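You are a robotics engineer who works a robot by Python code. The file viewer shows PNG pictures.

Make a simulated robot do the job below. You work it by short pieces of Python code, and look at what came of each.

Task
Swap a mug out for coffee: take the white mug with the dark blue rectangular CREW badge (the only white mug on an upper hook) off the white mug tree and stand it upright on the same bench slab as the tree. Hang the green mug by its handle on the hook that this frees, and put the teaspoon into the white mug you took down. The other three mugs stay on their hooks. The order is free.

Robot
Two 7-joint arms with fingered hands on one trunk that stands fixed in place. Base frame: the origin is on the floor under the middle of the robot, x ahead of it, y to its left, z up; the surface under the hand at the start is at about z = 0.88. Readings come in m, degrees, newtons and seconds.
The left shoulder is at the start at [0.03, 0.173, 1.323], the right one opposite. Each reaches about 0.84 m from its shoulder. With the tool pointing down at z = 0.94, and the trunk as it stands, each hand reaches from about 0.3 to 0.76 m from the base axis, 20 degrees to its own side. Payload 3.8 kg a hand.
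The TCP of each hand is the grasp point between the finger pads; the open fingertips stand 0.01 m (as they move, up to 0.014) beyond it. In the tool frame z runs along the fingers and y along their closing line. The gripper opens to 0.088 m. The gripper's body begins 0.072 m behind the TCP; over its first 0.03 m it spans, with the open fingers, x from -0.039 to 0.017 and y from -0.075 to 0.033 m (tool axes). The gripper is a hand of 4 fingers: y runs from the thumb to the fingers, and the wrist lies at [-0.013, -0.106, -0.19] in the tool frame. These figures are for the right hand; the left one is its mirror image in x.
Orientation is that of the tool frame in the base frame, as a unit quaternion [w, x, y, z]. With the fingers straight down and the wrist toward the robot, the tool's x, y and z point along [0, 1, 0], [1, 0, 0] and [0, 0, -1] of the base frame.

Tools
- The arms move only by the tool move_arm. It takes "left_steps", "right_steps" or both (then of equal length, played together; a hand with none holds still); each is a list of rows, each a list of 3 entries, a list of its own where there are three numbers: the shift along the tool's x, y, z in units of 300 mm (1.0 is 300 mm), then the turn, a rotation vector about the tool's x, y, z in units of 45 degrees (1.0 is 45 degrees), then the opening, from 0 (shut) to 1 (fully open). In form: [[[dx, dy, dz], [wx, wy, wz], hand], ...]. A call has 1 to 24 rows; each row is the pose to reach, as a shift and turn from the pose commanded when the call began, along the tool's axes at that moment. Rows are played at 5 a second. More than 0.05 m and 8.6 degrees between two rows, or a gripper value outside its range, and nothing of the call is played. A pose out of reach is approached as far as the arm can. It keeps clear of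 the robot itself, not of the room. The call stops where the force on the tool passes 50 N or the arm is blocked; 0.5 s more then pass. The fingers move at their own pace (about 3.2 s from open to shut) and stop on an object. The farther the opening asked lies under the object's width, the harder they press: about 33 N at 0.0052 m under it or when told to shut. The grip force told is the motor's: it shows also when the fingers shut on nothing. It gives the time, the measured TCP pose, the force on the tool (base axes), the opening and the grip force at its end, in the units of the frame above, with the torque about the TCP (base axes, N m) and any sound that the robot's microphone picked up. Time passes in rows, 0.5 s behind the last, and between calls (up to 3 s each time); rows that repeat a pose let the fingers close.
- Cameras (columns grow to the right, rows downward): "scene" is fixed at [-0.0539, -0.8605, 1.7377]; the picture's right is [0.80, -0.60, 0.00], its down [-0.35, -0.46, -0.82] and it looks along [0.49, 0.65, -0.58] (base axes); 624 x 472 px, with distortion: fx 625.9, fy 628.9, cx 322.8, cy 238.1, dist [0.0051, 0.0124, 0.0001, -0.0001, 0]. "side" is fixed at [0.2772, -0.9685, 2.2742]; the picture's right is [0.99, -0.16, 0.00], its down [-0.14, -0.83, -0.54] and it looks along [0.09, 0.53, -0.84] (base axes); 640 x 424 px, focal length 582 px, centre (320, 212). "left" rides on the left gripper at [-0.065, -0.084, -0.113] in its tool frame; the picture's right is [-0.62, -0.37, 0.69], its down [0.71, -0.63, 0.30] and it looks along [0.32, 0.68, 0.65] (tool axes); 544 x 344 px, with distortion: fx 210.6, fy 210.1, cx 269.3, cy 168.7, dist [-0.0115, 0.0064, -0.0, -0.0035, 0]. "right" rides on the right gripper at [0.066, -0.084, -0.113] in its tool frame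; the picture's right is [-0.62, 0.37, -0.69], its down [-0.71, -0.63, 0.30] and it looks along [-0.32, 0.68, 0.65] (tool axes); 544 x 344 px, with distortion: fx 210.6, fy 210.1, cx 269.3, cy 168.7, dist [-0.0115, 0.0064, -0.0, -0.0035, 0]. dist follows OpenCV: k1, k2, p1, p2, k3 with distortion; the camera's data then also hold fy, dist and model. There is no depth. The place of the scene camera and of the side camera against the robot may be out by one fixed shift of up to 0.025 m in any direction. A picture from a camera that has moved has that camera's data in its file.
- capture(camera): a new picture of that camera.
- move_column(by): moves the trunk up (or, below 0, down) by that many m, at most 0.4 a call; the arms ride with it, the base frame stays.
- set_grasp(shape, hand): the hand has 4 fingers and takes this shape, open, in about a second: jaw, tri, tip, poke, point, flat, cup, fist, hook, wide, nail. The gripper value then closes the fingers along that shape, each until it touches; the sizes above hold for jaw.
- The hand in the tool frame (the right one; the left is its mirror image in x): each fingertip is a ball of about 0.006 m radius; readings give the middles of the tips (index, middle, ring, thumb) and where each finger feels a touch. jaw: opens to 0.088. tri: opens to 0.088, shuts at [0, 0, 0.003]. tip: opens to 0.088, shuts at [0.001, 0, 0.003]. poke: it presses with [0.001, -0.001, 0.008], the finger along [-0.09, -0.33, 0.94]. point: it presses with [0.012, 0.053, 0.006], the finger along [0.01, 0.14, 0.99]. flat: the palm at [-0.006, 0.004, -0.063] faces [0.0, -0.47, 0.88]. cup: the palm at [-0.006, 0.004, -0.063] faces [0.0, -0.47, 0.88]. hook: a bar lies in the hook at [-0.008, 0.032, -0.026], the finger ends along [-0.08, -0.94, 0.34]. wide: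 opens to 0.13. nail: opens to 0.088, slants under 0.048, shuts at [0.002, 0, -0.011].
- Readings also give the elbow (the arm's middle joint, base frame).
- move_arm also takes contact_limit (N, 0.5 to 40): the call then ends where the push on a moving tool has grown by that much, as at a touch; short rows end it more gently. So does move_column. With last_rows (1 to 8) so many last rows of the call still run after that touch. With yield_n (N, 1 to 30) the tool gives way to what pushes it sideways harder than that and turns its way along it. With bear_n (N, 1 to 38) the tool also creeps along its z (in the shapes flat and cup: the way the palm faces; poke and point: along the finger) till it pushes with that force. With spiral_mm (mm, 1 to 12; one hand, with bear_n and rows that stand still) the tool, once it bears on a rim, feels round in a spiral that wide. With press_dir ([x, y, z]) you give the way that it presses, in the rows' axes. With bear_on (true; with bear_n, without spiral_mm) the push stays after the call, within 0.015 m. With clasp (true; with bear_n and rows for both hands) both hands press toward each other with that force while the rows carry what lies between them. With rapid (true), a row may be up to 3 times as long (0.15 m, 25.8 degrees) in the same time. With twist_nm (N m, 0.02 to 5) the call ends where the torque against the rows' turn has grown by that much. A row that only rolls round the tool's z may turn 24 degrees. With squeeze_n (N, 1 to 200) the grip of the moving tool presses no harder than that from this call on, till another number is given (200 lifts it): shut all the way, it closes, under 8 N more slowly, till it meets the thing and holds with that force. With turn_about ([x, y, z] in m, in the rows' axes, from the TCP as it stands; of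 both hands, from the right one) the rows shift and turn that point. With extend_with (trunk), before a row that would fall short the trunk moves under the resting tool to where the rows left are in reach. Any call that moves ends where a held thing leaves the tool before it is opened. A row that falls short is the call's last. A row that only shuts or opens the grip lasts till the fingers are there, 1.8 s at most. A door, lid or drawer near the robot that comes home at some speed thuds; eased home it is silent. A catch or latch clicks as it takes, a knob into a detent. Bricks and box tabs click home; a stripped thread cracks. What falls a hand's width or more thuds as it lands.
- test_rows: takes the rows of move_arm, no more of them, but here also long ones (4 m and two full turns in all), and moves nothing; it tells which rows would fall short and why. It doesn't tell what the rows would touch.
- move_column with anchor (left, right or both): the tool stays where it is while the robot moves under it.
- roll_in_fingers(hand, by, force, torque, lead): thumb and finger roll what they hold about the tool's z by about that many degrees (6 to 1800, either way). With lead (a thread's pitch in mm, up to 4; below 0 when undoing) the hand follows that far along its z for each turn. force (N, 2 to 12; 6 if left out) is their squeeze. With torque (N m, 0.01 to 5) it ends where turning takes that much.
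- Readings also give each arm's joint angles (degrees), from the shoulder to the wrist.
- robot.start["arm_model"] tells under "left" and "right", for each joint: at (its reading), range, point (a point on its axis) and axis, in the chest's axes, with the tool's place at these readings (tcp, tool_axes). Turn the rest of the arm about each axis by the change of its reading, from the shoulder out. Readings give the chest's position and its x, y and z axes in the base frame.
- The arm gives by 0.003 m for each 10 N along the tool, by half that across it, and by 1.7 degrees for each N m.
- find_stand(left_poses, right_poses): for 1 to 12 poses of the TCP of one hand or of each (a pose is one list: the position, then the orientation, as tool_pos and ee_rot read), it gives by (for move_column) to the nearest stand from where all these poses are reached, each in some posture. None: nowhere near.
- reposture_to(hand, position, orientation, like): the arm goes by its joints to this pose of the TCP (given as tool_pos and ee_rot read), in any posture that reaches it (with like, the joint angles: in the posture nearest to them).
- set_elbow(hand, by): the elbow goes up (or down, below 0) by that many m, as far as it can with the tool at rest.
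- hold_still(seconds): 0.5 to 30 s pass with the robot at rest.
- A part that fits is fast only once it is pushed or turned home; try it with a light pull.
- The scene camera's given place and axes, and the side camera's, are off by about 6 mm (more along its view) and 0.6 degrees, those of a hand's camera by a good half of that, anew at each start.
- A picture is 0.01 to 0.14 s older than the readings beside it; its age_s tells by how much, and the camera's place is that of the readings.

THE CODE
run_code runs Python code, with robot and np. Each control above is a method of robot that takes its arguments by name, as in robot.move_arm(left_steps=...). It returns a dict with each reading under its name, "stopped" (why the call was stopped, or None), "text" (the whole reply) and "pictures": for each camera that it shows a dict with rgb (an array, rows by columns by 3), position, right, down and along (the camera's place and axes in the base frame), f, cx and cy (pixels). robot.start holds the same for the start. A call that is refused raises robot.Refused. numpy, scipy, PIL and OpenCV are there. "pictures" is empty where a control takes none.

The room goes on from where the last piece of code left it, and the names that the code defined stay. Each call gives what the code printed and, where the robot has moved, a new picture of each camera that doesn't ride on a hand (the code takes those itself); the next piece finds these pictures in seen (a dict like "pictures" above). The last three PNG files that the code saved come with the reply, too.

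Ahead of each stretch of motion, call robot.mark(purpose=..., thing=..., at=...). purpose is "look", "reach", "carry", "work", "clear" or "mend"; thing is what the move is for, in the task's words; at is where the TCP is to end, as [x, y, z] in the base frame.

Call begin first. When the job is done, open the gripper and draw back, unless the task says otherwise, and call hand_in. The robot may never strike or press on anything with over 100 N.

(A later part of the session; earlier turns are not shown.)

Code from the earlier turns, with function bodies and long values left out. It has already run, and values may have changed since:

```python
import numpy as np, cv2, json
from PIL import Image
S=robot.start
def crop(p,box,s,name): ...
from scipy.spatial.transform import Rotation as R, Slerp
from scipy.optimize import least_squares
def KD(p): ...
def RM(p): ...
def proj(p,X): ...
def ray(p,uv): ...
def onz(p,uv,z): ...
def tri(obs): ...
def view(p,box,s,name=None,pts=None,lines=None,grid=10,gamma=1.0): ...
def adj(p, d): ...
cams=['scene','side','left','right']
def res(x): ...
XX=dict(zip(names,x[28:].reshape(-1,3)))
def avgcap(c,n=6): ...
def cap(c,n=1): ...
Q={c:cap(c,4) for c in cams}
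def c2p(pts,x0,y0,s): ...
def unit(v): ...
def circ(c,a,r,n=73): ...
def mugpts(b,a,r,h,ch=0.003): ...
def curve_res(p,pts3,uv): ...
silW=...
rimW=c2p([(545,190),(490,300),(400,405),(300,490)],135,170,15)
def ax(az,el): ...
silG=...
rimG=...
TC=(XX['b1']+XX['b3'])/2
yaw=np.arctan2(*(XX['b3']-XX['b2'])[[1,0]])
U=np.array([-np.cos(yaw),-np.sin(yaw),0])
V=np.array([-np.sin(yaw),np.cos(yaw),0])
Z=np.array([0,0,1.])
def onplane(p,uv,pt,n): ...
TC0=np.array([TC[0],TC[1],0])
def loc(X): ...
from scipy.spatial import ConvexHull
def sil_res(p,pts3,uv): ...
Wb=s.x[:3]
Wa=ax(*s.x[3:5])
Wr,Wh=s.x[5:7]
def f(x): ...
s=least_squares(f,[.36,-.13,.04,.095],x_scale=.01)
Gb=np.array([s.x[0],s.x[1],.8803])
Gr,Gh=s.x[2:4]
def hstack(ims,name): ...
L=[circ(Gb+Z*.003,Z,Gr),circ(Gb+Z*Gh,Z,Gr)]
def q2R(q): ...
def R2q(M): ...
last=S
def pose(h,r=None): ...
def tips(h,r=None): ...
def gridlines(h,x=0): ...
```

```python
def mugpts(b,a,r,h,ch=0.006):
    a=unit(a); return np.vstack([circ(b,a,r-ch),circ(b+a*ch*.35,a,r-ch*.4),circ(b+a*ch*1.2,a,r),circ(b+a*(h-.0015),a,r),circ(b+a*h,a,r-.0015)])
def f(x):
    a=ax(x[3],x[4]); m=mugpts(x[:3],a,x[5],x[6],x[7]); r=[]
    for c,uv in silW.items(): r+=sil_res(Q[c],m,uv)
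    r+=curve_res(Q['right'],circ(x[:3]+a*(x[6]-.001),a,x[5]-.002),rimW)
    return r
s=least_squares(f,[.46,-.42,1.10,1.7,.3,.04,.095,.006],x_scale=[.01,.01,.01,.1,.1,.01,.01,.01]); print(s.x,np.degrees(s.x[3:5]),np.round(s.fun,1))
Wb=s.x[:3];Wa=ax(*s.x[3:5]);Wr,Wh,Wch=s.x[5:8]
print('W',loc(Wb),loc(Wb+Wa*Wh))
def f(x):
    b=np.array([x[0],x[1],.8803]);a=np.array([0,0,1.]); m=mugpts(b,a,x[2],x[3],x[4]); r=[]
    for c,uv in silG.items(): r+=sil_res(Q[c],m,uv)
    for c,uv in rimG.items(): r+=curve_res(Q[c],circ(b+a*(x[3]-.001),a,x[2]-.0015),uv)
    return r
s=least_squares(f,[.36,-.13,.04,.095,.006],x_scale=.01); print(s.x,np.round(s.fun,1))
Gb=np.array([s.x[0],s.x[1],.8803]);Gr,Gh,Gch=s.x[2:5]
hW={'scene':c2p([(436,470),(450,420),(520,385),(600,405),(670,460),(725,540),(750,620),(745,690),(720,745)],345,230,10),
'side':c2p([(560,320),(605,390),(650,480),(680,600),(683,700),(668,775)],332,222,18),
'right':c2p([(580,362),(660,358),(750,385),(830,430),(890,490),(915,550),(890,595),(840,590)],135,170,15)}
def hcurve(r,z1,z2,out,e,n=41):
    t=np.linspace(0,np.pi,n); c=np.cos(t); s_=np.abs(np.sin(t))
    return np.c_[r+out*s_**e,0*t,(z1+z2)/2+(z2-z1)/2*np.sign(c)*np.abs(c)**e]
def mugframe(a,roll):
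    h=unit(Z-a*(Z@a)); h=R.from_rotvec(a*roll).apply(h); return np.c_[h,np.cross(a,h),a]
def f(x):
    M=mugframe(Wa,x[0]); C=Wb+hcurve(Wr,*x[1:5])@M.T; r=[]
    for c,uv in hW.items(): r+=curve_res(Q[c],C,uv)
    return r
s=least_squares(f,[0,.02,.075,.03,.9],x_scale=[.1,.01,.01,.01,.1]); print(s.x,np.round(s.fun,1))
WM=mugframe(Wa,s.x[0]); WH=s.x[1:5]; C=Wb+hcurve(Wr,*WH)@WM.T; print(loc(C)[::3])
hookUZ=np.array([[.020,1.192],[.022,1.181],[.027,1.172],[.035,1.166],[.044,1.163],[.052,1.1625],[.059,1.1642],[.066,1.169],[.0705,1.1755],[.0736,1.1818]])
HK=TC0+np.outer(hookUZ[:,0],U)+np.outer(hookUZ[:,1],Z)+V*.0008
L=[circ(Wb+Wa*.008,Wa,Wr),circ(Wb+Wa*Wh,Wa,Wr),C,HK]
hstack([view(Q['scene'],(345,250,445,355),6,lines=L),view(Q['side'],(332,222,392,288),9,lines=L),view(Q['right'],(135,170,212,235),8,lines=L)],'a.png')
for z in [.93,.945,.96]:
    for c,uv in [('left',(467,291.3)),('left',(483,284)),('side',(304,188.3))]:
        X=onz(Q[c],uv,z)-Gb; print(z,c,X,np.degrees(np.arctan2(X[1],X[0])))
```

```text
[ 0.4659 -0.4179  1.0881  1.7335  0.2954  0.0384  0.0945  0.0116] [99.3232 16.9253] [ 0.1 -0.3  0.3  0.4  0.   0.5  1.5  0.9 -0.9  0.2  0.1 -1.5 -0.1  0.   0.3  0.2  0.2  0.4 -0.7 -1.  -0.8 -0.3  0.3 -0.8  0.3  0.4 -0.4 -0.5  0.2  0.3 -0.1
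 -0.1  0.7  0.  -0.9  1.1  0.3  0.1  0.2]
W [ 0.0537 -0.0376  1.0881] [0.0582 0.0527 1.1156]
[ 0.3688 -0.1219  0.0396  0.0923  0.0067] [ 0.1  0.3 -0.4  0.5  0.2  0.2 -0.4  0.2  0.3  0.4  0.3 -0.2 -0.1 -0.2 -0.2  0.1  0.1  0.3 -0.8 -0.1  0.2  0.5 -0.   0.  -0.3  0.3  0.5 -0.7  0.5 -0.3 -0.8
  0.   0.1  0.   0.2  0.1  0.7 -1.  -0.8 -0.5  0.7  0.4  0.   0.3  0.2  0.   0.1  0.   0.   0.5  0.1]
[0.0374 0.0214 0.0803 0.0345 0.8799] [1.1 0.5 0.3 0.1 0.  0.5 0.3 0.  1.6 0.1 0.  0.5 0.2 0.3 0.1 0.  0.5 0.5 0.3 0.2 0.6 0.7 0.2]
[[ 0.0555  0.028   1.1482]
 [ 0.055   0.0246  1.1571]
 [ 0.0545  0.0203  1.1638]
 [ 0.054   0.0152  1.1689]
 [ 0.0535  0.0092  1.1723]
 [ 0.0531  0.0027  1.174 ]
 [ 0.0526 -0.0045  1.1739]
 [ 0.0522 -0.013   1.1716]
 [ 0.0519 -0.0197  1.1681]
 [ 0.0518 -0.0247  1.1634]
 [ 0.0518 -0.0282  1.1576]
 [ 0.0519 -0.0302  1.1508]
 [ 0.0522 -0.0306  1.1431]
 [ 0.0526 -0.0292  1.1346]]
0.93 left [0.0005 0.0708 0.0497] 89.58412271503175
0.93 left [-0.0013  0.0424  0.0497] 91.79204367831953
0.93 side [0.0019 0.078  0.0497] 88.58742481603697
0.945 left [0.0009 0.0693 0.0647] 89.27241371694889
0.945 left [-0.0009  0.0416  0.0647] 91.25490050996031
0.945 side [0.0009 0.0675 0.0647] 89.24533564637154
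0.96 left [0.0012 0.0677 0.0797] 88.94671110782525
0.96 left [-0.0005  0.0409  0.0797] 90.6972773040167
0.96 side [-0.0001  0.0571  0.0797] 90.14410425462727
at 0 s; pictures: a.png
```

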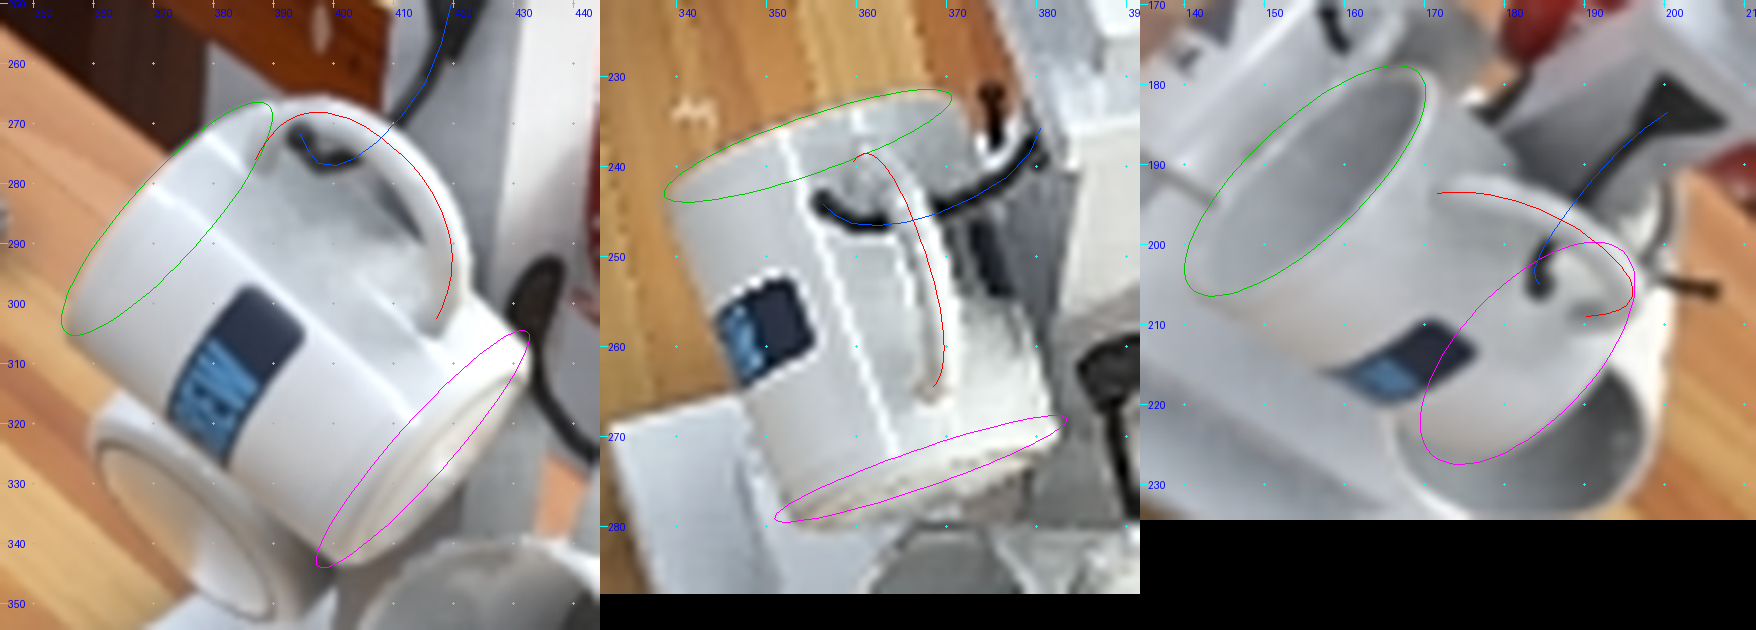

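```python
def mugpts2(b,a,r0,r1,h,ch=0.006):
    a=unit(a); return np.vstack([circ(b,a,r0-ch),circ(b+a*ch*.35,a,r0-ch*.4),circ(b+a*ch*1.2,a,r0),circ(b+a*(h-.0015),a,r1),circ(b+a*h,a,r1-.0015)])
def f(x):
    a=ax(x[3],x[4]); m=mugpts2(x[:3],a,x[8],x[5],x[6],x[7]); r=[]
    for c,uv in silW.items(): r+=sil_res(Q[c],m,uv)
    r+=curve_res(Q['right'],circ(x[:3]+a*(x[6]-.001),a,x[5]-.002),rimW)
    return r
s=least_squares(f,[.46,-.42,1.10,1.7,.3,.04,.095,.006,.036],x_scale=[.01,.01,.01,.1,.1,.01,.01,.01,.01]); print(s.x,np.degrees(s.x[3:5]),np.round(s.fun,1))
Wb=s.x[:3];Wa=ax(*s.x[3:5]);Wr,Wh,Wch,Wr0=s.x[5:9]
print('W',loc(Wb),loc(Wb+Wa*Wh))
def f(x):
    b=np.array([x[0],x[1],.8803]);a=np.array([0,0,1.]); m=mugpts2(b,a,x[5],x[2],x[3],x[4]); r=[]
    for c,uv in silG.items(): r+=sil_res(Q[c],m,uv)
    for c,uv in rimG.items(): r+=curve_res(Q[c],circ(b+a*(x[3]-.001),a,x[2]-.0015),uv)
    return r
s=least_squares(f,[.36,-.13,.04,.095,.006,.04],x_scale=.01); print('G',s.x,np.round(s.fun,1))
def f(x):
    M=mugframe(Wa,x[0]); C=Wb+hcurve(.036,*x[1:5])@M.T; r=[]
    for c,uv in hW.items(): r+=curve_res(Q[c],C,uv)
    return r
s=least_squares(f,[0,.02,.075,.03,.9],x_scale=[.1,.01,.01,.01,.1]); print(s.x,np.round(s.fun,1))
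WM=mugframe(Wa,s.x[0]); WH=s.x[1:5]; C=Wb+hcurve(.036,*WH)@WM.T
L=[circ(Wb+Wa*.006,Wa,Wr0),circ(Wb+Wa*Wh,Wa,Wr),C,HK]
hstack([view(Q['scene'],(345,250,445,355),6,lines=L),view(Q['side'],(332,222,392,288),9,lines=L),view(Q['right'],(135,170,212,235),8,lines=L)],'a.png')
```

```text
[ 0.4649 -0.4158  1.09    1.71    0.2633  0.0404  0.0905  0.0037  0.0357] [97.975  15.0843] [-0.2 -0.2  0.3  0.3  0.   0.3  0.5  0.3  0.6 -0.  -0.2 -0.1 -0.4  0.   0.3  0.3  0.4 -0.4 -0.8 -0.7 -0.6 -0.   0.1  0.1 -0.3  0.1 -0.2  0.5 -0.   0.3 -0.
 -0.3 -0.1  0.3 -0.3  0.2  0.1  0.2  0.3]
W [ 0.0545 -0.0354  1.09  ] [0.0567 0.0519 1.1136]
G [ 0.3688 -0.122   0.0397  0.0923  0.0046  0.0385] [ 0.   0.5  0.2  0.4 -0.   0.1 -0.2  0.4  0.3  0.4  0.3 -0.2 -0.1  0.   0.   0.1  0.1  0.2 -0.5 -0.1  0.2  0.5 -0.1 -0.  -0.3  0.3  0.5 -0.8  0.4 -0.4 -0.9
  0.  -0.   0.   0.2  0.1  0.9 -0.6 -0.6 -0.6  0.7  0.3  0.   0.3  0.1  0.   0.1  0.1  0.1  0.5  0.2]
[0.041  0.0173 0.0763 0.0368 0.8354] [0.7 0.7 0.1 0.1 0.1 0.4 0.  0.2 0.5 0.2 0.2 0.4 0.3 0.1 0.1 0.4 0.2 0.2 0.2 0.1 0.5 0.6 0.4]
at 0 s; pictures: a.png
```

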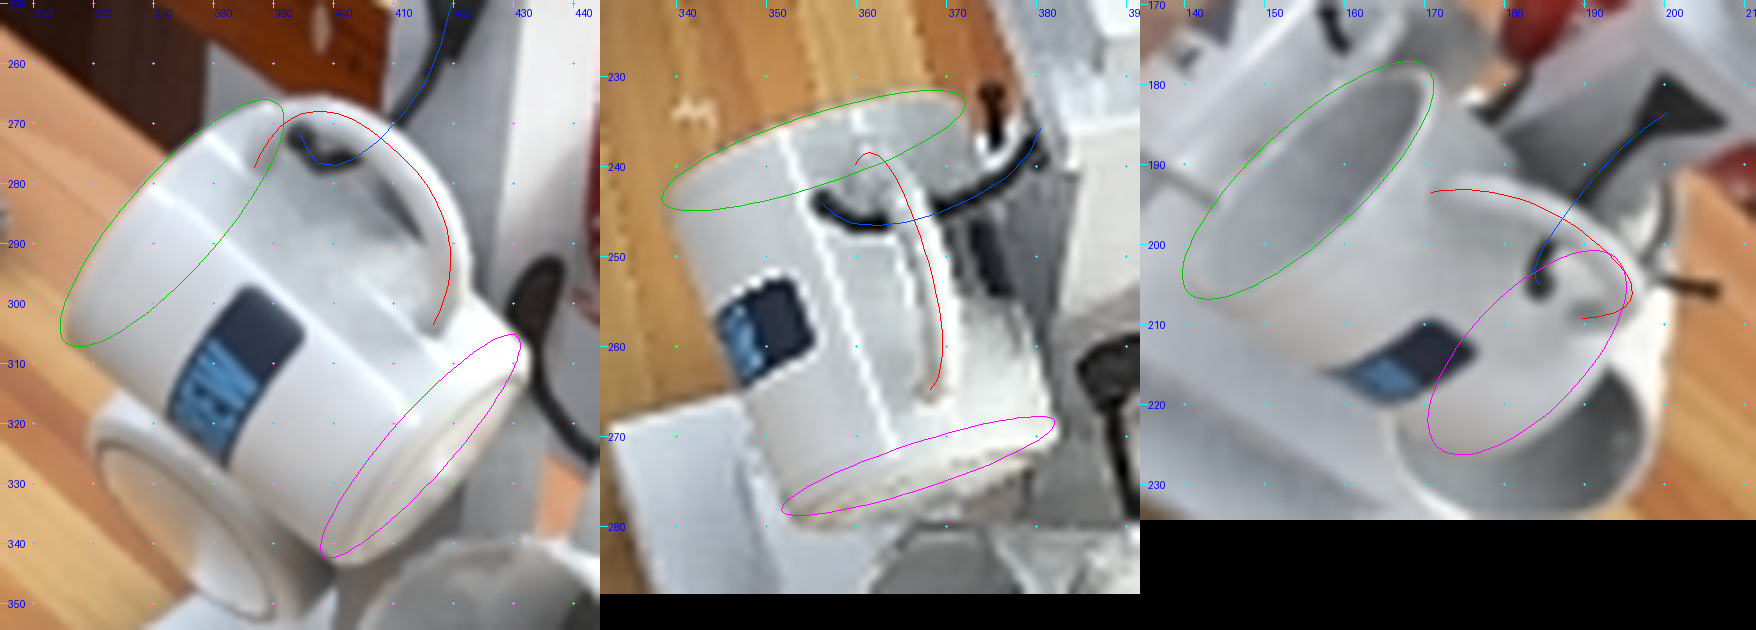

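```python
from scipy.interpolate import CubicSpline, PchipInterpolator
AM=S['arm_model']
def fk(h,q,chest):
    m=AM[h]; Rm=np.eye(3); t=np.zeros(3); pts=[]
    for i in range(7):
        p=np.array(m['point'][i]); a=unit(m['axis'][i]); pts.append(Rm@p+t+chest)
        Ri=R.from_rotvec(a*np.radians(q[i]-m['at'][i])).as_matrix()
        t=Rm@(p-Ri@p)+t; Rm=Rm@Ri
    return Rm@np.array(m['tcp'])+t+chest, Rm@np.array(m['tool_axes']).T, np.array(pts)
def ik(h,p,M,q0,chest):
    rg=np.array(AM[h]['range'])
    def f(q):
        a,B,_=fk(h,q,chest); return np.r_[(a-p)*1000,np.degrees(R.from_matrix(B@M.T).as_rotvec())*3,(q-q0)*0.01]
    s=least_squares(f,np.clip(q0,rg[:,0]+1,rg[:,1]-1),bounds=(rg[:,0],rg[:,1])); return s.x,np.linalg.norm(s.fun[:6])
CMD={h:pose(h) for h in ['left','right']}
def rot(a,deg): return R.from_rotvec(unit(a)*np.radians(deg)).as_matrix()
def rows_for(h,poses,ops):
    p0,M0=CMD[h]; ops=np.broadcast_to(ops,(len(poses),))
    return [[(M0.T@(p-p0)/0.3).tolist(),(np.degrees(R.from_matrix(M0.T@M).as_rotvec())/45).tolist(),float(o)] for (p,M),o in zip(poses,ops)]
def ang(A,B): return np.degrees(R.from_matrix(A.T@B).magnitude())
def path(wps,n=None,v=0.035,w=6.5,ease=(.25,.3)):
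    Ps=np.array([p for p,M in wps]); M0=wps[0][1]
    rv=np.array([R.from_matrix(M0.T@M).as_rotvec() for p,M in wps])
    d=[max(np.linalg.norm(Ps[i+1]-Ps[i])/v,ang(wps[i][1],wps[i+1][1])/w,1e-3) for i in range(len(wps)-1)]
    s=np.r_[0,np.cumsum(d)]
    fp=PchipInterpolator(s,Ps); fr=PchipInterpolator(s,rv)
    tt=np.linspace(0,1,400); vel=np.minimum(1,np.minimum((tt+.02)/ease[0],(1.02-tt)/ease[1])); cum=np.r_[0,np.cumsum((vel[1:]+vel[:-1])/2)]; mean=cum[-1]/399; cum/=cum[-1]
    if n is None: n=max(2,int(np.ceil(s[-1]/mean)))
    ss=np.interp(np.arange(1,n+1)/n,tt,cum)*s[-1]
    return [(fp(x),M0@R.from_rotvec(fr(x)).as_matrix()) for x in ss]
def steps(h,poses):
    a=[CMD[h]]+list(poses)
    return len(poses),round(max(np.linalg.norm(a[i+1][0]-a[i][0]) for i in range(len(poses))),4),round(max(ang(a[i][1],a[i+1][1]) for i in range(len(poses))),2)
def rep(h,r=None):
    r=r or last; p,M=pose(h,r)
    print('t',r['time_s'],'stopped',r['stopped'],'pos',p,'err mm',np.round((p-CMD[h][0])*1000,1),'deg',round(ang(M,CMD[h][1]),2))
    print('  F',r[h+'_force'],'T',r[h+'_torque'],'w',r[h+'_grip_width'],'gf',r[h+'_grip_force'],'q',r[h+'_joint angles'],'chest',r['chest position'][2])
    print('  tips',r[h+'_fingertips'],{k:v for k,v in r.items() if k not in S})
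def go(h,poses,ops,**kw):
    global last
    r=robot.move_arm(**{h+'_steps':rows_for(h,poses,ops)},**kw); last=r
    CMD[h]=(np.array(poses[-1][0]),poses[-1][1]); rep(h)
    if r['stopped']: CMD[h]=pose(h); print(r['text'][:400])
    return r
def test(h,poses,ops=1.0):
    r=robot.test_rows(**{h+'_steps':rows_for(h,poses,ops)}); print(r['text'][:700]); return r
# grasp of the white mug (left hand), in the mug's frame (x handle, z axis)
def graspW(phi,depth,xo):
    side=WM[:,1]*np.sign(WM[:,1]@-U)
    y=WM[:,0]*np.cos(np.radians(phi))+side*np.sin(np.radians(phi)); z=-Wa; x=np.cross(y,z)
    return Wb+Wa*(Wh-depth)-x*xo, np.c_[x,y,z]
gp,gM=graspW(82,0.016,0.0046); print(gp,gM)
# clearance of the mug on its way off the hook
def dense(Pl,k=6): return np.vstack([np.linspace(Pl[i],Pl[i+1],k,endpoint=False) for i in range(len(Pl)-1)]+[Pl[-1:]])
HKd=dense(HK)
def clear_mug(b,M,r0,r1,h,hc):
    q=(HKd-b)@M
    dh=np.linalg.norm(q[:,None]-hc[None],axis=2).min()-.0045-.003
    db=(np.hypot(q[:,0],q[:,1])-(r0+(r1-r0)*q[:,2]/h)).min()-.003
    body=np.vstack([circ(b+M[:,2]*h*t,M[:,2],r0+(r1-r0)*t,37) for t in np.linspace(0,1,10)]); l=loc(body)
    dp=np.hypot(np.maximum(abs(l[:,0])-.018,0),np.maximum(abs(l[:,1])-.018,0)).min()
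    return np.round(np.array([dh,db,dp])*1000,1)
hcW=hcurve(.036,*WH)
print('hook low point in mug frame',(HK[5]-Wb)@WM, clear_mug(Wb,WM,Wr0,Wr,Wh,hcW))
def Wl(u,v,z): return TC0+U*u+V*v+Z*z
HcW=np.array([.0535,0,.050])
print('Hc',loc(Wb+WM@HcW))
off=[(.054,1.163,6),(.060,1.1655,16),(.067,1.171,27),(.074,1.181,35),(.084,1.193,38),(.100,1.204,38)]
mp=[]
for u,z,th in off:
    M=rot(V,th)@WM; b=Wl(u,.0008,z)-M@HcW; mp.append((b,M))
for b,M in path([(Wb,WM)]+mp,n=16): print(loc(b+M@HcW),clear_mug(b,M,Wr0,Wr,Wh,hcW))
def rel(pa,Ma,pb,Mb): return Ma.T@(pb-pa),Ma.T@Mb
def comp(pa,Ma,pr,Mr): return pa+Ma@pr,Ma@Mr
TW=rel(Wb,WM,gp,gM)
def upright(x,y,hyaw,z=.8803): return np.array([x,y,z]),rot(Z,hyaw)
pl=comp(*upright(.525,-.175,-115),*TW); print(pl)
seq=[(gp+Wa*.07,gM),(gp,gM)]+[comp(b,M,*TW) for b,M in mp]+[(pl[0]+Z*.08,pl[1]),pl]
test('left',seq)
q=np.array(S['left_joint angles']); ch=np.array(S['chest position'])
for p,M in seq:
    q,e=ik('left',p,M,q,ch); print(np.round(q),round(e,2),fk('left',q,ch)[2][[3,5]].round(3).tolist())
```

```text
[ 0.4546 -0.3458  1.1138] [[ 0.0616  0.9891  0.134 ]
 [ 0.2701  0.1127 -0.9562]
 [-0.9608  0.0951 -0.2602]]
hook low point in mug frame [0.0607 0.0009 0.0538] [ 3.5 19.2  0. ]
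Hc [ 0.0532 -0.001   1.1547]
[ 0.0532 -0.0007  1.1559] [ 4.8 18.1  0.1]
[ 0.0532 -0.0001  1.1586] [ 7.4 15.8  1.6]
[0.0536 0.0005 1.1619] [10.6 13.   4.2]
[0.0548 0.001  1.1639] [12.1 11.5  8.2]
[0.0569 0.001  1.1647] [11.9 11.4 13.4]
[0.0593 0.0008 1.1652] [11.  11.4 18.4]
[0.0614 0.0008 1.1663] [10.6 11.3 23.1]
[0.0634 0.0008 1.1678] [10.2 11.2 27.7]
[0.0657 0.0008 1.1698] [ 9.8 11.2 32.6]
[0.0681 0.0008 1.1723] [ 9.4 10.7 37.5]
[0.0704 0.0008 1.1761] [ 9.8  9.7 42.2]
[0.0748 0.0008 1.1821] [11.2 10.  48.5]
[0.0828 0.0008 1.1919] [17.3 12.  57.8]
[0.0912 0.0008 1.1986] [24.2 16.5 66.1]
[0.0972 0.0008 1.2024] [29.4 20.6 72. ]
[0.1    0.0008 1.204 ] [31.8 22.8 74.8]
(array([ 0.5225, -0.1789,  0.9548]), array([[ 0.5446,  0.8387, -0.    ],
       [ 0.8387, -0.5446, -0.    ],
       [ 0.    , -0.    , -1.    ]]))
every row is in reach
left fingertips at the last pose, as now bent (base frame): [[0.561, -0.21, 0.953], [0.569, -0.199, 0.952], [0.577, -0.187, 0.955], [0.481, -0.152, 0.954]]
[-33.  75.   3. 105.  -6. -68.  58.] 0.01 [[0.298, 0.025, 1.428], [0.316, -0.106, 1.159]]
[-37.  84.   5.  90.  -1. -61.  56.] 0.0 [[0.286, -0.013, 1.392], [0.325, -0.173, 1.141]]
[-36.  81.   7.  92.   1. -57.  58.] 0.0 [[0.288, -0.004, 1.407], [0.323, -0.171, 1.161]]
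[-35.  78.  11.  95.   3. -50.  61.] 0.0 [[0.291, 0.008, 1.422], [0.319, -0.172, 1.183]]
[-33.  74.  14.  97.   6. -42.  64.] 0.0 [[0.293, 0.022, 1.437], [0.317, -0.172, 1.21]]
[-32.  71.  17.  99.  10. -35.  66.] 0.0 [[0.292, 0.033, 1.452], [0.317, -0.172, 1.234]]
[-33.  69.  18. 101.  13. -33.  67.] 0.0 [[0.287, 0.036, 1.466], [0.31, -0.173, 1.251]]
[-35.  67.  18. 103.  15. -34.  67.] 0.0 [[0.278, 0.033, 1.478], [0.294, -0.175, 1.262]]
[-43.  74. -20.  84. -24.  -2.  28.] 0.0 [[0.271, -0.004, 1.448], [0.441, -0.111, 1.225]]
[-42.  86. -22.  77. -22.  -7.  29.] 0.0 [[0.281, -0.023, 1.383], [0.441, -0.111, 1.145]]
at 0 s; pictures: scene, side
```

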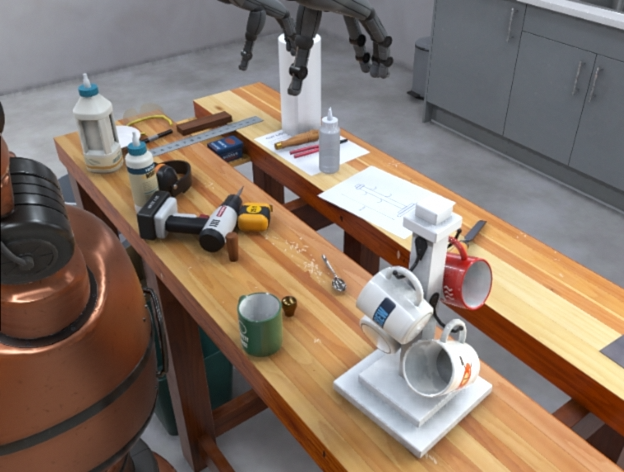

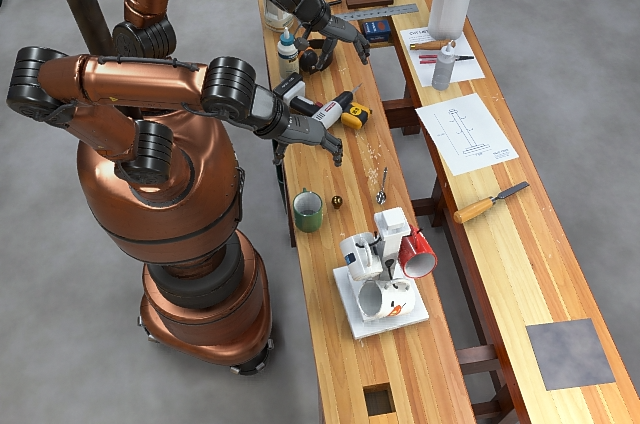

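```python
GM=rot(Z,89.5)
def graspG(phi,depth,xo,beta=0):
    y=rot(Z,-phi)@GM[:,0]; z=-Z; x=np.cross(y,z); M=np.c_[x,y,z]
    return Gb+Z*(Gh-depth)-x*xo, M@rot([0,1,0],-beta)
ggp,ggM=graspG(80,.016,-.0046); TG=rel(Gb,GM,ggp,ggM); print(ggp,ggM)
HcG=np.array([.053,0,.050])
def hangG(u,z,th,pitch=17,yw=0,v=.0008):
    a=-V*np.cos(np.radians(pitch))+Z*np.sin(np.radians(pitch)); M=rot(Z,yw)@rot(V,th)@mugframe(a,0); return Wl(u,v,z)-M@HcG,M
for pitch in [17,25]:
    seq=[(ggp+Z*.1,ggM),(ggp,ggM),(ggp+Z*.15,ggM)]+[comp(*hangG(*o,pitch=pitch),*TG) for o in off[::-1]]
    seq.append((seq[-1][0]-seq[-1][1][:,2]*.04,seq[-1][1]))
    test('right',seq)
    q=np.array(S['right_joint angles'])
    for p,M in seq:
        q,e=ik('right',p,M,q,ch); print(p,np.round(q),round(e,2),fk('right',q,ch)[2][[3,5]].round(3).tolist())
hstack([view(Q['scene'],(312,248,352,296),14),view(Q['side'],(368,160,394,208),14),view(Q['right'],(66,80,108,132),13)],'a.png')
view(Q['left'],(350,185,412,222),18,'b.png')
```

```text
[ 0.3681 -0.1174  0.9566] [[-0.165   0.9863  0.    ]
 [ 0.9863  0.165   0.    ]
 [ 0.      0.     -1.    ]]
right hand would fall short: row 1, 2, 3, 4, 5, 6, 7, 8, 9, 10 (row 1: joint 4 at its end (1 is at the shoulder); short by 0.172 m and 3.0 degrees; another posture of the arm reaches the last pose; with extend_with the robot looks for a place from which the rows are in reach)
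right fingertips at the last pose, as now bent (base frame): [[0.515, -0.446, 1.145], [0.517, -0.449, 1.132], [0.519, -0.456, 1.119], [0.418, -0.465, 1.134]]
[ 0.3681 -0.1174  1.0566] [ -7.  42.  -8. 146.  10. -45. -23.] 0.01 [[0.27, -0.225, 1.536], [0.266, -0.147, 1.246]]
[ 0.3681 -0.1174  0.9566] [  0.  63.  -8. 137.   3. -57. -20.] 0.0 [[0.333, -0.218, 1.43], [0.266, -0.147, 1.146]]
[ 0.3681 -0.1174  1.1066] [  4.  30.   8. 147.  28. -36. -42.] 4.71 [[0.222, -0.27, 1.566], [0.273, -0.147, 1.298]]
[ 0.3957 -0.4268  1.174 ] [ 58.  49.   7.  66.  33.  88. -29.] 0.01 [[0.176, -0.445, 1.421], [0.353, -0.623, 1.257]]
[ 0.4116 -0.425   1.163 ] [ 56.  52.   7.  62.  33.  88. -27.] 0.0 [[0.187, -0.445, 1.406], [0.369, -0.622, 1.246]]
[ 0.4232 -0.4236  1.1498] [ 56.  55.   8.  59.  34.  87. -29.] 0.0 [[0.192, -0.446, 1.389], [0.376, -0.621, 1.23]]
[ 0.4346 -0.4223  1.1369] [ 58.  59.  11.  57.  36.  87. -36.] 0.0 [[0.192, -0.45, 1.369], [0.378, -0.621, 1.207]]
[ 0.4484 -0.4208  1.1286] [ 60.  63.  14.  54.  39.  87. -44.] 0.0 [[0.191, -0.454, 1.345], [0.38, -0.62, 1.182]]
[ 0.4609 -0.4193  1.1246] [ 60.  67.  18.  49.  41.  88. -51.] 0.0 [[0.193, -0.454, 1.321], [0.384, -0.62, 1.161]]
[ 0.4665 -0.4572  1.1363] [ 58.  78.  18.  22.  41. 101. -41.] 0.01 [[0.211, -0.436, 1.266], [0.39, -0.658, 1.173]]
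right hand would fall short: row 1, 2, 3, 4, 5, 6, 7, 8, 9, 10 (row 1: joint 4 at its end (1 is at the shoulder); short by 0.172 m and 3.0 degrees; another posture of the arm reaches the last pose; with extend_with the robot looks for a place from which the rows are in reach)
right fingertips at the last pose, as now bent (base frame): [[0.516, -0.447, 1.155], [0.519, -0.452, 1.142], [0.521, -0.46, 1.131], [0.42, -0.469, 1.146]]
[ 0.3681 -0.1174  1.0566] [ -7.  42.  -8. 146.  10. -45. -23.] 0.01 [[0.27, -0.225, 1.536], [0.266, -0.147, 1.246]]
[ 0.3681 -0.1174  0.9566] [  0.  63.  -8. 137.   3. -57. -20.] 0.0 [[0.333, -0.218, 1.43], [0.266, -0.147, 1.146]]
[ 0.3681 -0.1174  1.1066] [  4.  30.   8. 147.  28. -36. -42.] 4.71 [[0.222, -0.27, 1.566], [0.273, -0.147, 1.298]]
[ 0.3999 -0.4313  1.1786] [ 54.  48.   4.  63.  29.  89. -30.] 0.01 [[0.188, -0.436, 1.429], [0.373, -0.621, 1.283]]
[ 0.4158 -0.4295  1.1676] [ 53.  51.   4.  59.  29.  89. -29.] 0.0 [[0.198, -0.435, 1.413], [0.389, -0.619, 1.272]]
[ 0.4271 -0.4282  1.1546] [ 53.  54.   5.  57.  30.  88. -31.] 0.0 [[0.203, -0.437, 1.398], [0.395, -0.618, 1.256]]
[ 0.4379 -0.427   1.1421] [ 55.  56.   8.  56.  33.  86. -38.] 0.0 [[0.2, -0.442, 1.384], [0.392, -0.618, 1.235]]
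[ 0.4506 -0.4256  1.1342] [ 57.  59.  12.  55.  36.  84. -47.] 0.0 [[0.196, -0.448, 1.366], [0.388, -0.619, 1.213]]
[ 0.4621 -0.4242  1.1305] [ 59.  62.  16.  53.  39.  84. -55.] 0.0 [[0.193, -0.452, 1.349], [0.388, -0.619, 1.193]]
[ 0.4679 -0.4601  1.1473] [ 58.  69.  15.  34.  39.  95. -47.] 0.0 [[0.205, -0.446, 1.313], [0.393, -0.655, 1.21]]
at 0 s; pictures: scene, side, a.png, b.png
```

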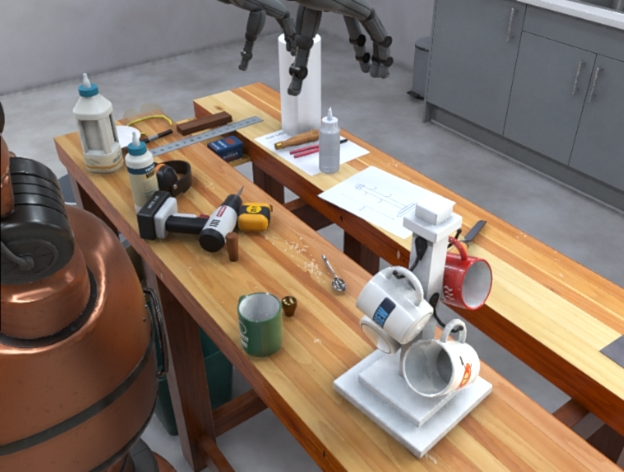

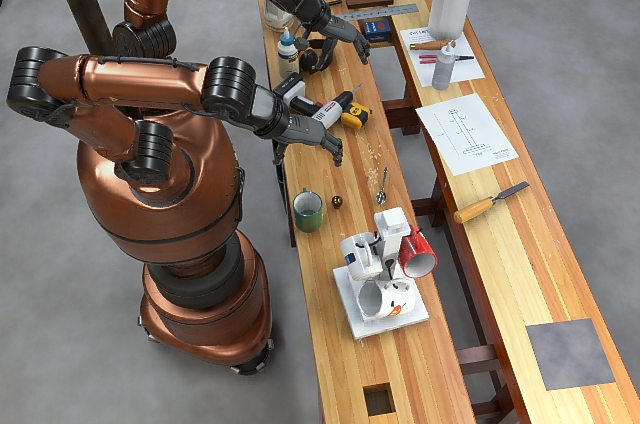

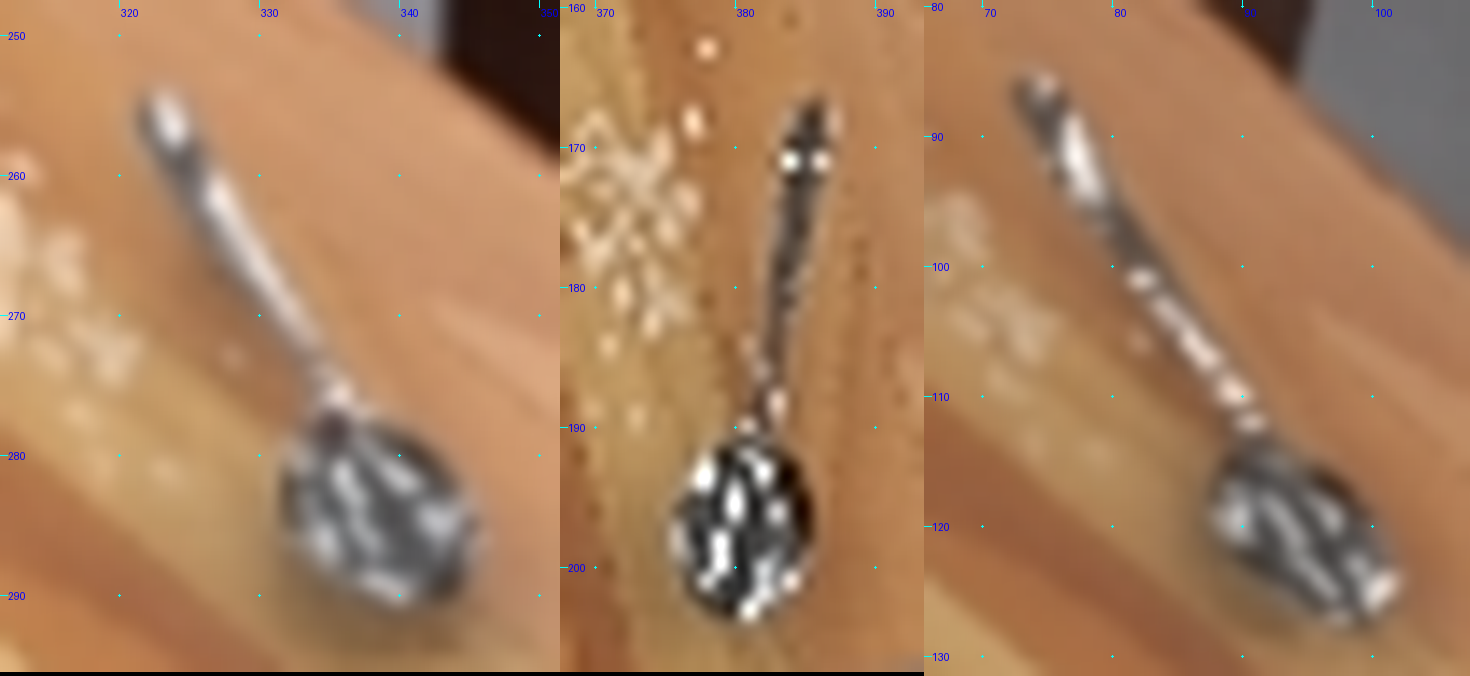

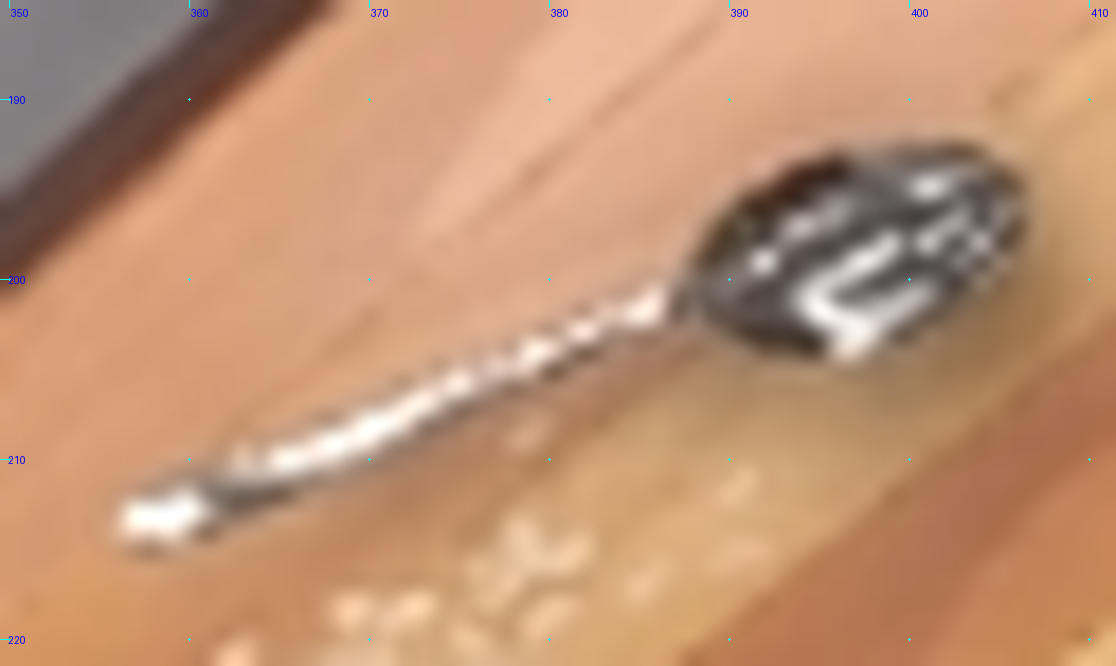

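```python
M0r=CMD['right'][1]
app=[(np.array([.45,-.20,1.30]),ggM),(np.array([.43,-.13,1.12]),ggM),(ggp+Z*.045,ggM),(ggp,ggM)]
test('right',app)
for pitch in [17,25]:
    hs=[comp(*hangG(*o,pitch=pitch),*TG) for o in off[::-1]]
    mid=(np.array([.37,-.27,1.09]),Slerp([0,1],R.from_matrix([ggM,hs[0][1]]))(.5).as_matrix())
    seq=app+[(ggp+Z*.04,ggM),mid]+hs
    seq.append((seq[-1][0]-seq[-1][1][:,2]*.04,seq[-1][1]))
    test('right',seq)
# spoon centre line
spl={'scene':c2p([(160,110),(188,160),(215,210),(255,275),(300,340),(335,405)],312,248,14),
'side':c2p([(815-560,115),(805-560,162),(792-560,235),(780-560,315),(770-560,385),(762-560,435)],368,160,14),
'right':c2p([(1037-924,92),(1080-924,165),(1125-924,245),(1180-924,325),(1230-924,390),(1255-924,435)],66,80,13),
'left':c2p([(130,522),(240,485),(370,430),(470,385),(580,337),(690,297)],350,185,18)}
def spc(x):
    e=np.array([x[0],.0245,0]); d=np.array([np.cos(x[1]),np.sin(x[1]),0]); s_=np.linspace(-.003,.105,37)
    return e+np.outer(s_,d)+np.outer(CubicSpline([0,.033,.066,.1],x[2:6])(s_),Z)
s=least_squares(lambda x:sum([curve_res(Q[c],spc(x),uv) for c,uv in spl.items()],[]),[.6237,np.radians(-110.4),.883,.888,.892,.89],x_scale=[.01,.1,.01,.01,.01,.01]); print(s.x,np.degrees(s.x[1]),np.round(s.fun,1))
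SPX=s.x
```

```text
every row is in reach
right fingertips at the last pose, as now bent (base frame): [[0.417, -0.105, 0.955], [0.42, -0.118, 0.954], [0.423, -0.132, 0.958], [0.32, -0.126, 0.956]]
every row is in reach
right fingertips at the last pose, as now bent (base frame): [[0.515, -0.446, 1.145], [0.517, -0.449, 1.132], [0.519, -0.456, 1.119], [0.418, -0.465, 1.134]]
every row is in reach
right fingertips at the last pose, as now bent (base frame): [[0.516, -0.447, 1.155], [0.519, -0.452, 1.142], [0.521, -0.46, 1.131], [0.42, -0.469, 1.146]]
[ 0.6239 -1.9195  0.8828  0.8829  0.8886  0.8916] -109.98140945204098 [0.1 0.2 0.1 0.  0.1 0.1 0.2 0.  0.1 0.  0.  0.  0.  0.  0.4 0.3 0.2 0.  0.  0.1 0.  0.1 0.1 0.1]
at 0 s; pictures: scene, side
```

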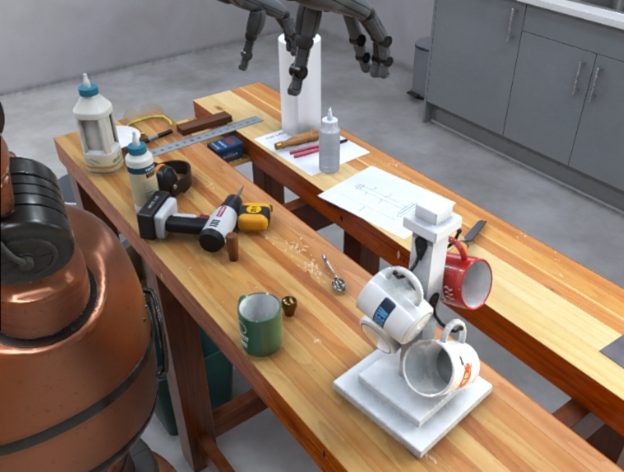

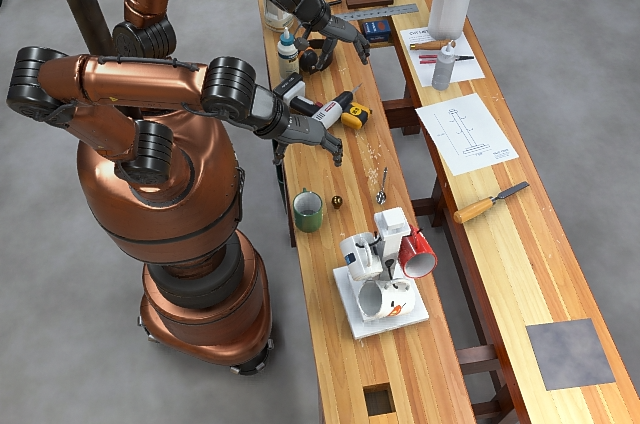

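```python
robot.mark(purpose='reach',thing='white CREW mug',at=gp.tolist())
last=robot.set_grasp(shape='wide',hand='left'); rep('left')
pre=(gp+Wa*.05,gM)
ps=path([CMD['left'],(gp+Wa*.10+Z*.02,Slerp([0,1],R.from_matrix([CMD['left'][1],gM]))(.9).as_matrix()),pre])
print(steps('left',ps))
r=go('left',ps,np.linspace(1,.78,len(ps)))
Q1={c:cap(c,2) for c in cams}
L=[circ(Wb+Wa*.006,Wa,Wr0),circ(Wb+Wa*Wh,Wa,Wr),C,HK]
tp=np.vstack([tips('left'),tips('left')-Wa*.05])
view(Q1['left'],(130,0,544,344),3,'a.png',lines=L,pts=tp,grid=20)
hstack([view(Q1['scene'],(300,220,445,355),5,lines=L,pts=tp),view(Q1['right'],(95,130,212,235),7,lines=L,pts=tp)],'b.png')
```

```text
t 0.9 stopped None pos [ 0.4656 -0.0455  1.3838] err mm [0. 0. 0.] deg 0.0
  F [0.1, 0.6, 0.0] T [0.03, -0.03, 0.04] w 0.1263 gf 0.0 q [-43.4, 22.8, -4.0, 97.4, -48.0, 50.6, 61.7] chest 1.3231
  tips [[-0.0046, 0.0697, -0.0112], [0.0093, 0.069, -0.01], [0.023, 0.07, -0.0128], [-0.0004, -0.0701, -0.0127]] {}
(16, np.float64(0.031), np.float64(7.11))
t 4.3 stopped None pos [ 0.442  -0.2071  1.1968] err mm [-5.9 90.8 69.9] deg 16.63
  F [0.7, 1.3, 0.1] T [-0.01, -0.03, -0.01] w 0.1099 gf 0.0 q [19.4, 86.1, 64.1, 121.6, -163.9, 60.6, 148.1] chest 1.3231
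  tips [[-0.0053, 0.0604, -0.005], [0.0085, 0.0615, -0.0029], [0.0233, 0.0626, -0.0074], [0.0003, -0.0608, -0.005]] {'left hand out of reach, approached as far as the arm can': 'row 11 (row 11: joint 5 at its end (1 is at the shoulder); short by 0.017 m and 3.0 degrees)', "left joints allow a turn about the tool's z of": [0.0, -90.0]}
at 4 s; pictures: scene, side, a.png, b.png
```

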